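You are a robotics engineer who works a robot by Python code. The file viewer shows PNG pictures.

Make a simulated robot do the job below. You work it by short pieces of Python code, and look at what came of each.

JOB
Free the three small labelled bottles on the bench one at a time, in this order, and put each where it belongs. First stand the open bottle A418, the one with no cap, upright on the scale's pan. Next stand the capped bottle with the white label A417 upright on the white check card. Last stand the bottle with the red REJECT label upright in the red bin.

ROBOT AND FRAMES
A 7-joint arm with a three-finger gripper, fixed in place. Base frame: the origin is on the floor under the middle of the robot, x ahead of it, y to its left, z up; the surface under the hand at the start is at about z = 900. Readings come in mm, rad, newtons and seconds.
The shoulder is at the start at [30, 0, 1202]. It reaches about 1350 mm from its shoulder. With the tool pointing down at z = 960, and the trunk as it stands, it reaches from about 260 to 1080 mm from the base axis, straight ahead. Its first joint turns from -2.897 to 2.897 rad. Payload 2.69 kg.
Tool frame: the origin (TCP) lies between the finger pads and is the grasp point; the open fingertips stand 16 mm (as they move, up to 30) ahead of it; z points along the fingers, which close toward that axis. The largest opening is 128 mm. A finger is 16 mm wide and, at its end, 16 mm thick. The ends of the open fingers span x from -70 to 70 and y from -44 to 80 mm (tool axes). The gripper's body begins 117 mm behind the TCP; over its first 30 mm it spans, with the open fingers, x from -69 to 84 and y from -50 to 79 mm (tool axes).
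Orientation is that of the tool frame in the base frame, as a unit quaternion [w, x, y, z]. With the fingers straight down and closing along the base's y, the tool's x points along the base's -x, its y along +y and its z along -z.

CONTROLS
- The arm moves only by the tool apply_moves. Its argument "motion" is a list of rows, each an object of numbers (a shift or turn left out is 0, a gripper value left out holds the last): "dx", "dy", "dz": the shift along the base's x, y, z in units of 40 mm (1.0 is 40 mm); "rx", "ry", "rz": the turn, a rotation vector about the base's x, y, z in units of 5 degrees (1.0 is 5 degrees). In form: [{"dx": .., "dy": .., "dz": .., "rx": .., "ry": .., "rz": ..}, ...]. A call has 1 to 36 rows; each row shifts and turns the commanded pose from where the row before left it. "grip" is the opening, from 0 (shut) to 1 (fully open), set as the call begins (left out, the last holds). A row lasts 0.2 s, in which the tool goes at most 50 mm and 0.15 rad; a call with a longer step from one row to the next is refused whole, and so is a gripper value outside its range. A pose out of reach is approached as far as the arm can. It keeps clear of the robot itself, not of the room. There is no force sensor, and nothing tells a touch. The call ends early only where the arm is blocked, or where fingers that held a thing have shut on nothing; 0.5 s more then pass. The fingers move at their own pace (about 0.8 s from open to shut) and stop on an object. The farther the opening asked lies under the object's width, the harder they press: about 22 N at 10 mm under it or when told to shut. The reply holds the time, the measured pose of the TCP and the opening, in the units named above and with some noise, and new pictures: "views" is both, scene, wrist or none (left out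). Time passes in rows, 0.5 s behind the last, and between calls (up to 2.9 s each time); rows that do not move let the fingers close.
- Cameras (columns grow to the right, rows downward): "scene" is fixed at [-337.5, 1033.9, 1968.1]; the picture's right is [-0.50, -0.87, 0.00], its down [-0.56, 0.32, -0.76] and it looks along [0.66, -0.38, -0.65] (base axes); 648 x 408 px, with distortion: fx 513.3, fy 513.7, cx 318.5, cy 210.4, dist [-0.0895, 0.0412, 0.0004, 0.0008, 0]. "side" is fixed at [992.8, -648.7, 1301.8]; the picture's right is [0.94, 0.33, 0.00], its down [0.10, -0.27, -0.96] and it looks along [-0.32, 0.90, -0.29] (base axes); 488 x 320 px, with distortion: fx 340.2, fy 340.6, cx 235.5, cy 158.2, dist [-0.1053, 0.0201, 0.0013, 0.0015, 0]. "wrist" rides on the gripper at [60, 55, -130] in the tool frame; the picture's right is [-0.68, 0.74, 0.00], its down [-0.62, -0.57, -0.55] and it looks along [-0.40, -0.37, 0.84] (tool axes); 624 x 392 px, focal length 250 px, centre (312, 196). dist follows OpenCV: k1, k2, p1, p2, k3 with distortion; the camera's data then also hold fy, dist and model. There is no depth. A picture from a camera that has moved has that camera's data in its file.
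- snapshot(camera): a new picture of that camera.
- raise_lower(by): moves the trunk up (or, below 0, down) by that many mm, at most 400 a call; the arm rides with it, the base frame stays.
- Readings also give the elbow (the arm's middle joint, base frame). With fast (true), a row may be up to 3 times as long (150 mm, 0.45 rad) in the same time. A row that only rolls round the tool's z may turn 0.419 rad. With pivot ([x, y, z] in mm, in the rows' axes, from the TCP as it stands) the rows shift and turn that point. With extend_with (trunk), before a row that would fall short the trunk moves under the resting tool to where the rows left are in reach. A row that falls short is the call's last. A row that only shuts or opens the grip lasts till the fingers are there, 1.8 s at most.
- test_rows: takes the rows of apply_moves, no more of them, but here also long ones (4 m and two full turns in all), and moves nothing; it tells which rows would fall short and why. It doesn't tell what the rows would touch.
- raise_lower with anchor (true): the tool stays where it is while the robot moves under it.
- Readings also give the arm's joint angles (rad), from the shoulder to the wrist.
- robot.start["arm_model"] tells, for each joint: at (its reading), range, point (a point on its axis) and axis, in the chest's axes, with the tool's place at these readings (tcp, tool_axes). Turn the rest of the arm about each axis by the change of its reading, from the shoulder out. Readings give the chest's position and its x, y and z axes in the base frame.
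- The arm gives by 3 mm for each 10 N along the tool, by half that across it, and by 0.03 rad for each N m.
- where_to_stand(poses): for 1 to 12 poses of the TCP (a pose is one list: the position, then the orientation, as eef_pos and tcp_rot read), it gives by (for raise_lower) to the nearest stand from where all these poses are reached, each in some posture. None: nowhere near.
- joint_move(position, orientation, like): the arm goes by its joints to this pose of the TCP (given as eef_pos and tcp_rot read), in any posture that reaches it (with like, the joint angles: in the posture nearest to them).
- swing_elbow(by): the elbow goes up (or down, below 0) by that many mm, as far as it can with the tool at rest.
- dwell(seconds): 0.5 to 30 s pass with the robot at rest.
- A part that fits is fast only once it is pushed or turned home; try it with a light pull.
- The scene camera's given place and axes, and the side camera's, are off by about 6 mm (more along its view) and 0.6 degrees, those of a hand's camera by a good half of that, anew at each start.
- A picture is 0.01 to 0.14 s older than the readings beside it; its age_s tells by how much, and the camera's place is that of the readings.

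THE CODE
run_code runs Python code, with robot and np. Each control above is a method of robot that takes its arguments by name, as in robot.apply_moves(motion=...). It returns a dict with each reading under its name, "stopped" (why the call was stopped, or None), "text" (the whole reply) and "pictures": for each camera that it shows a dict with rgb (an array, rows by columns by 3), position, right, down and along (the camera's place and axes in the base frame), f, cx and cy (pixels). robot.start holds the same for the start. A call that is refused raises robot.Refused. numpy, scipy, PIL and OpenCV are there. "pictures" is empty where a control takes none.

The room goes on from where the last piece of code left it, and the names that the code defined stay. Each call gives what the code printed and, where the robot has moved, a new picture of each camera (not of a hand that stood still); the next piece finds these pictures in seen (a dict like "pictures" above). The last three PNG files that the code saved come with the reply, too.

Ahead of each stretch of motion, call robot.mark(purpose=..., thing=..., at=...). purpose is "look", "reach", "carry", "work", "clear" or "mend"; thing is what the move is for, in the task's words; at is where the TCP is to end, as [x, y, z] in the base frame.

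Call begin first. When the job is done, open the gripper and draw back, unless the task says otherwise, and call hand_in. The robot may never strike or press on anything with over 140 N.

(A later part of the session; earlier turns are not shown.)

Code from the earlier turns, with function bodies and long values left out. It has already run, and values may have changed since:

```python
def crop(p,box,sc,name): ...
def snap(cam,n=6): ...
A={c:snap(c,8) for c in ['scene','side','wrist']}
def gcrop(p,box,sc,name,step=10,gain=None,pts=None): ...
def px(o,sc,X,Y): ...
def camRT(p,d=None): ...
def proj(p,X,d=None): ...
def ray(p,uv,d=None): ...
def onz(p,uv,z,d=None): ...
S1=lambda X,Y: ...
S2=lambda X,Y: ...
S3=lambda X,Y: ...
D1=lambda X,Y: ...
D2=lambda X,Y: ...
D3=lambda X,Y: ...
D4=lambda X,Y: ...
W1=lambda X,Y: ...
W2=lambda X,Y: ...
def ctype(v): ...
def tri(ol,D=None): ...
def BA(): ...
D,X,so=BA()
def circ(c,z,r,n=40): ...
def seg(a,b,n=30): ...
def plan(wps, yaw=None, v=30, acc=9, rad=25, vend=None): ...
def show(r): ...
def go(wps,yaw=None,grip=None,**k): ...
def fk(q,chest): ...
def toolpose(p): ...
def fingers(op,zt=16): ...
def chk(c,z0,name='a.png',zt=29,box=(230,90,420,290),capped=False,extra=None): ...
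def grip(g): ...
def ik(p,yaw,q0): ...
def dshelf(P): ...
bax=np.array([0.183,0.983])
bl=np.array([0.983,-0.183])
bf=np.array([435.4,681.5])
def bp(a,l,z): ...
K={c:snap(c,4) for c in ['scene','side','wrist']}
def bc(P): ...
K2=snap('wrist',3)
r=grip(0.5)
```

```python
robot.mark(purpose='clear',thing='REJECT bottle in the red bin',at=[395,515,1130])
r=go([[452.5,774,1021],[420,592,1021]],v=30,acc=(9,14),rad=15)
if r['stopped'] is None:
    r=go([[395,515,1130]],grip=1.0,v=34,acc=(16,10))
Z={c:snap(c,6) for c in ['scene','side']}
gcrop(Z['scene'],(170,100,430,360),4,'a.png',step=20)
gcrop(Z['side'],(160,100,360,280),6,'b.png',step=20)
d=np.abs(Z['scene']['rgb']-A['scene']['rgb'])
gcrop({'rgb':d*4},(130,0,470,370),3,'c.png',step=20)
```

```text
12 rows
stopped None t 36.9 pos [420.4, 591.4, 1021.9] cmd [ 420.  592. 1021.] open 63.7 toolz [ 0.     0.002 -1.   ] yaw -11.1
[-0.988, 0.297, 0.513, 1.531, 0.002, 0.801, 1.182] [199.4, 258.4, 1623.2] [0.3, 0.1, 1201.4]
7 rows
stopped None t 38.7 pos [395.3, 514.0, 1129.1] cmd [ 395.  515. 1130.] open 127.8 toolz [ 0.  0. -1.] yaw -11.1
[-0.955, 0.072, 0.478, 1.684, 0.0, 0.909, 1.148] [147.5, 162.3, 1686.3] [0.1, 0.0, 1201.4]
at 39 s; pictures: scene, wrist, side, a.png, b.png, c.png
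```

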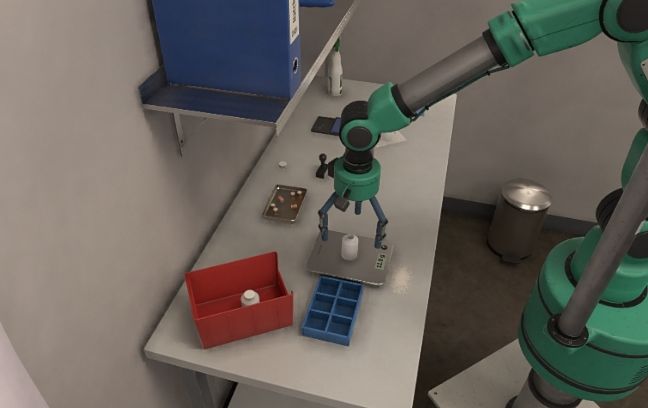

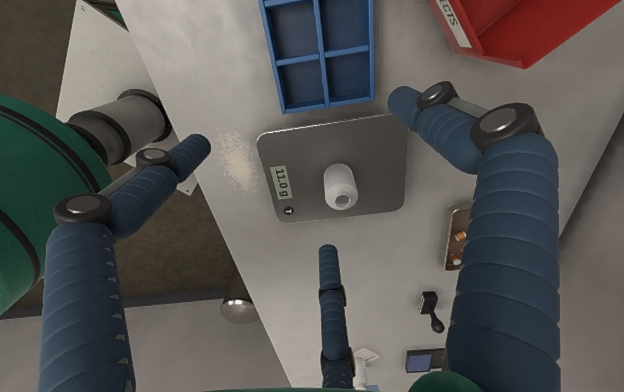

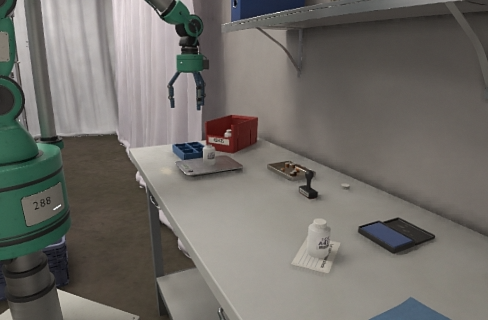

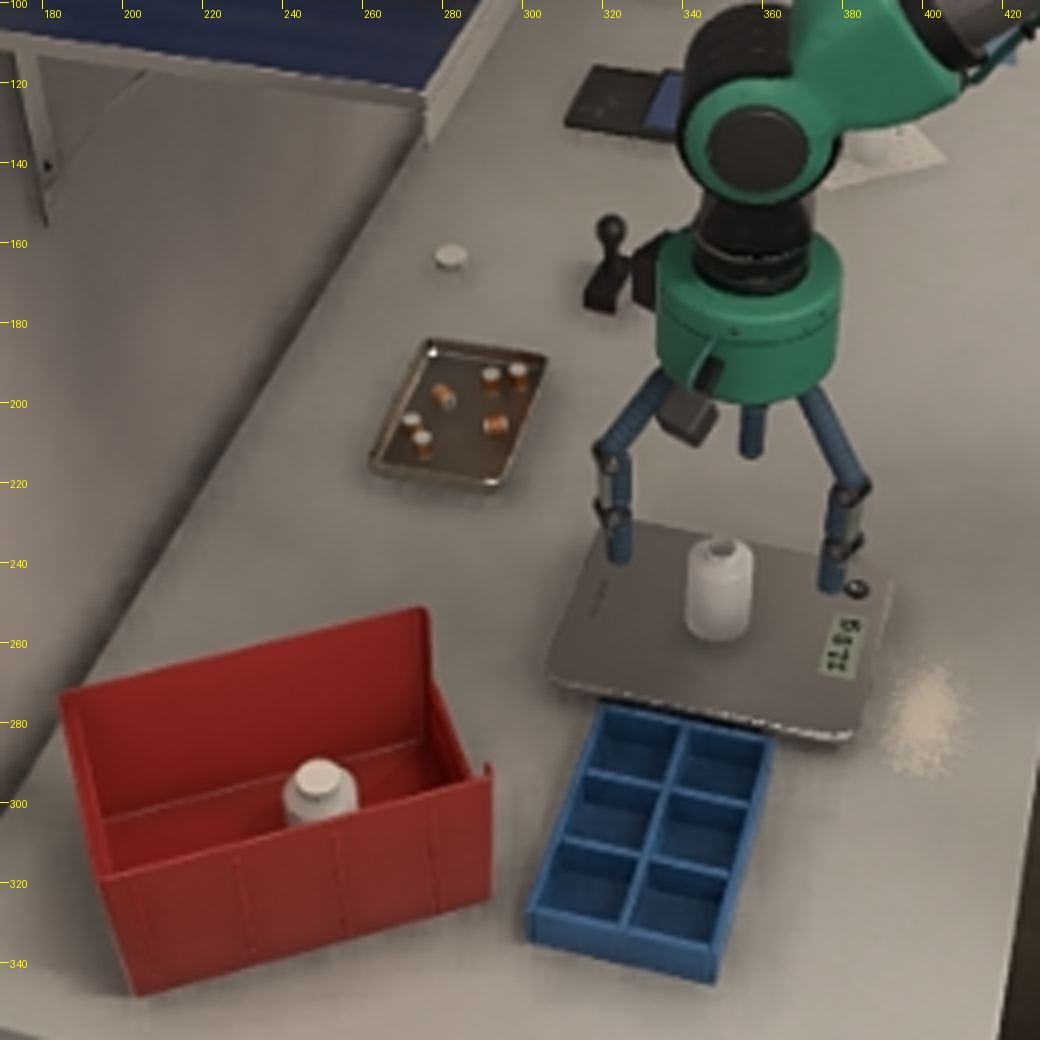

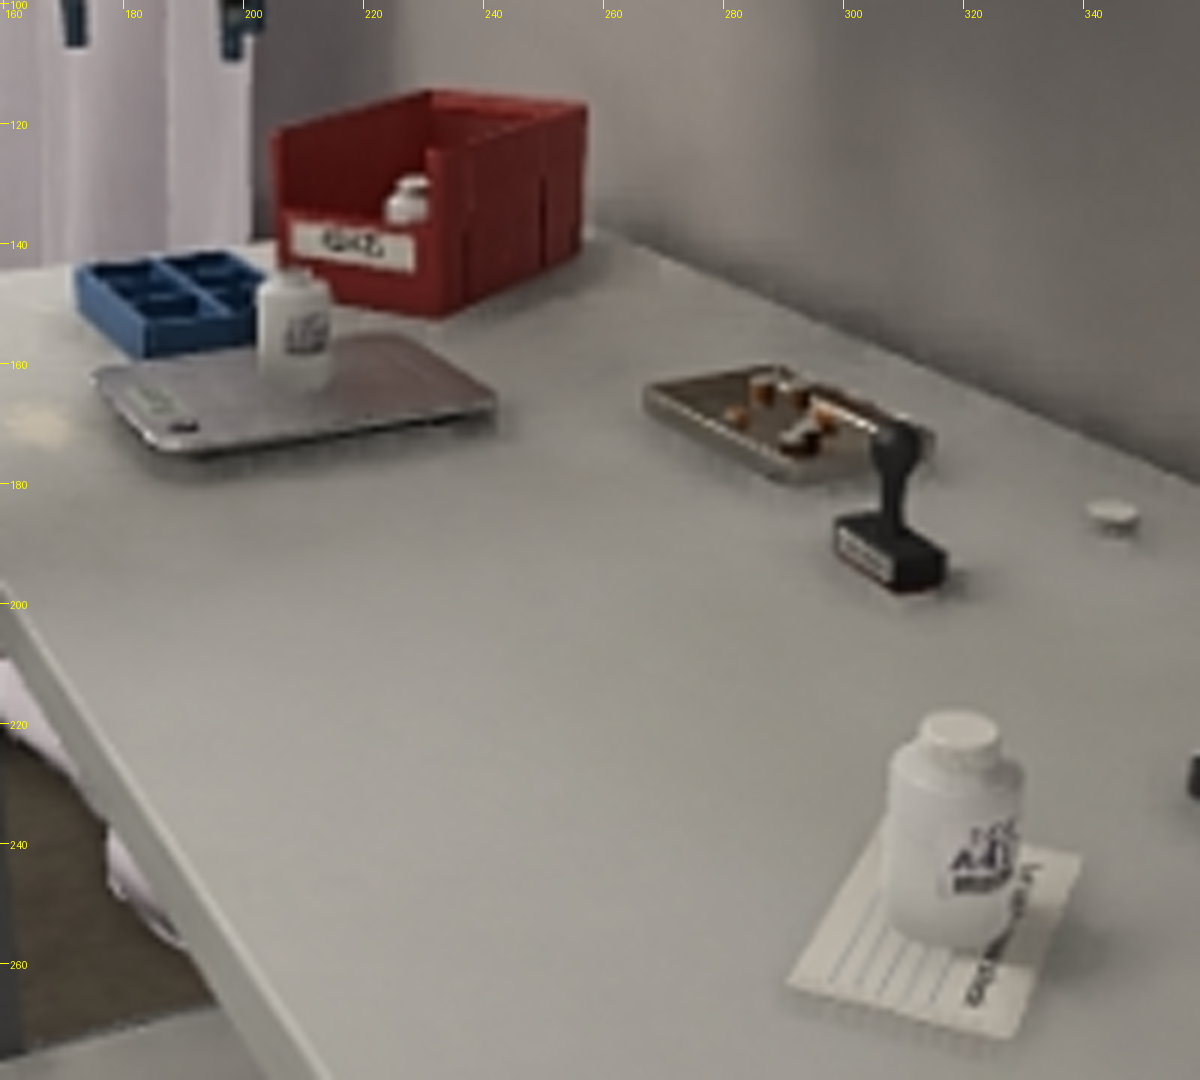

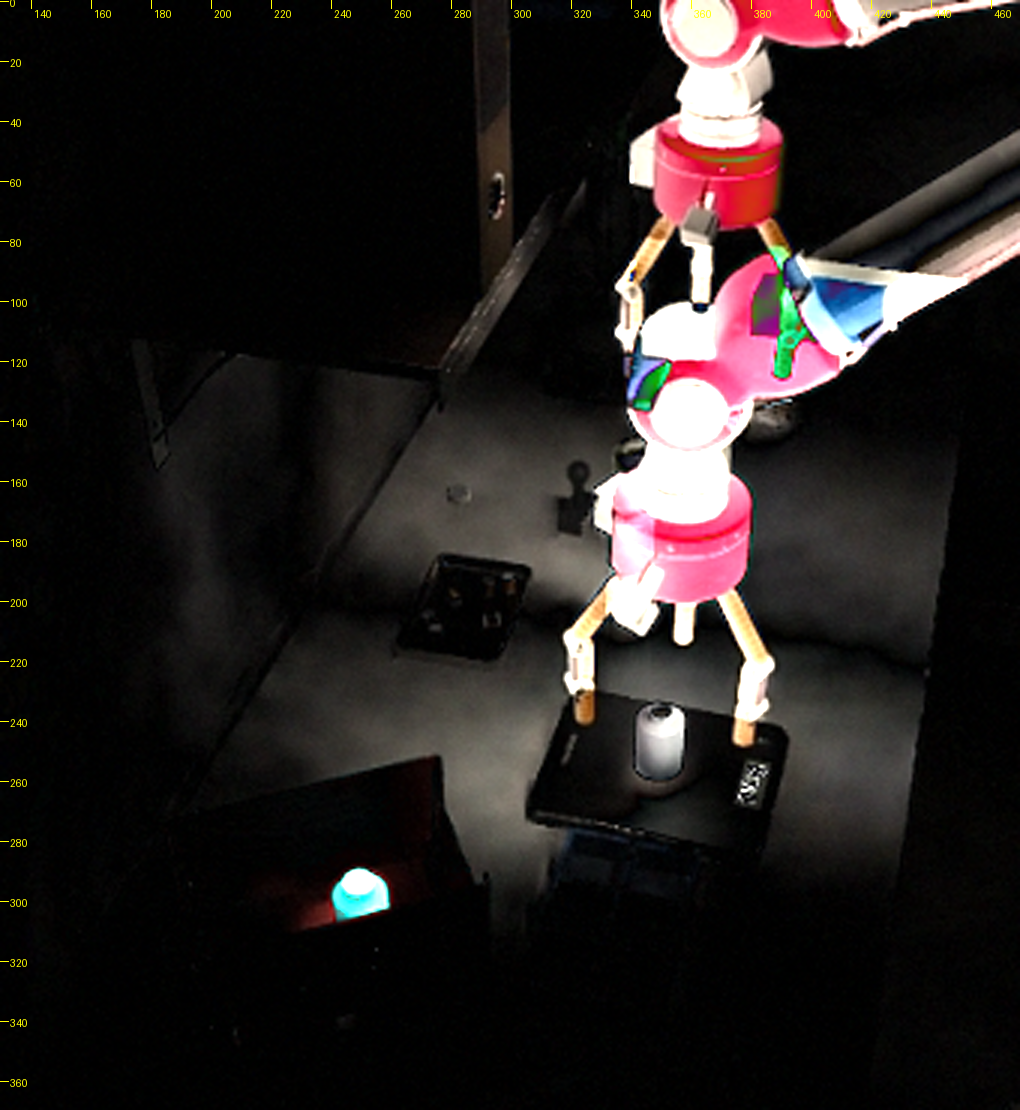

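Request:
hand_in()

```text
Handed in.
```

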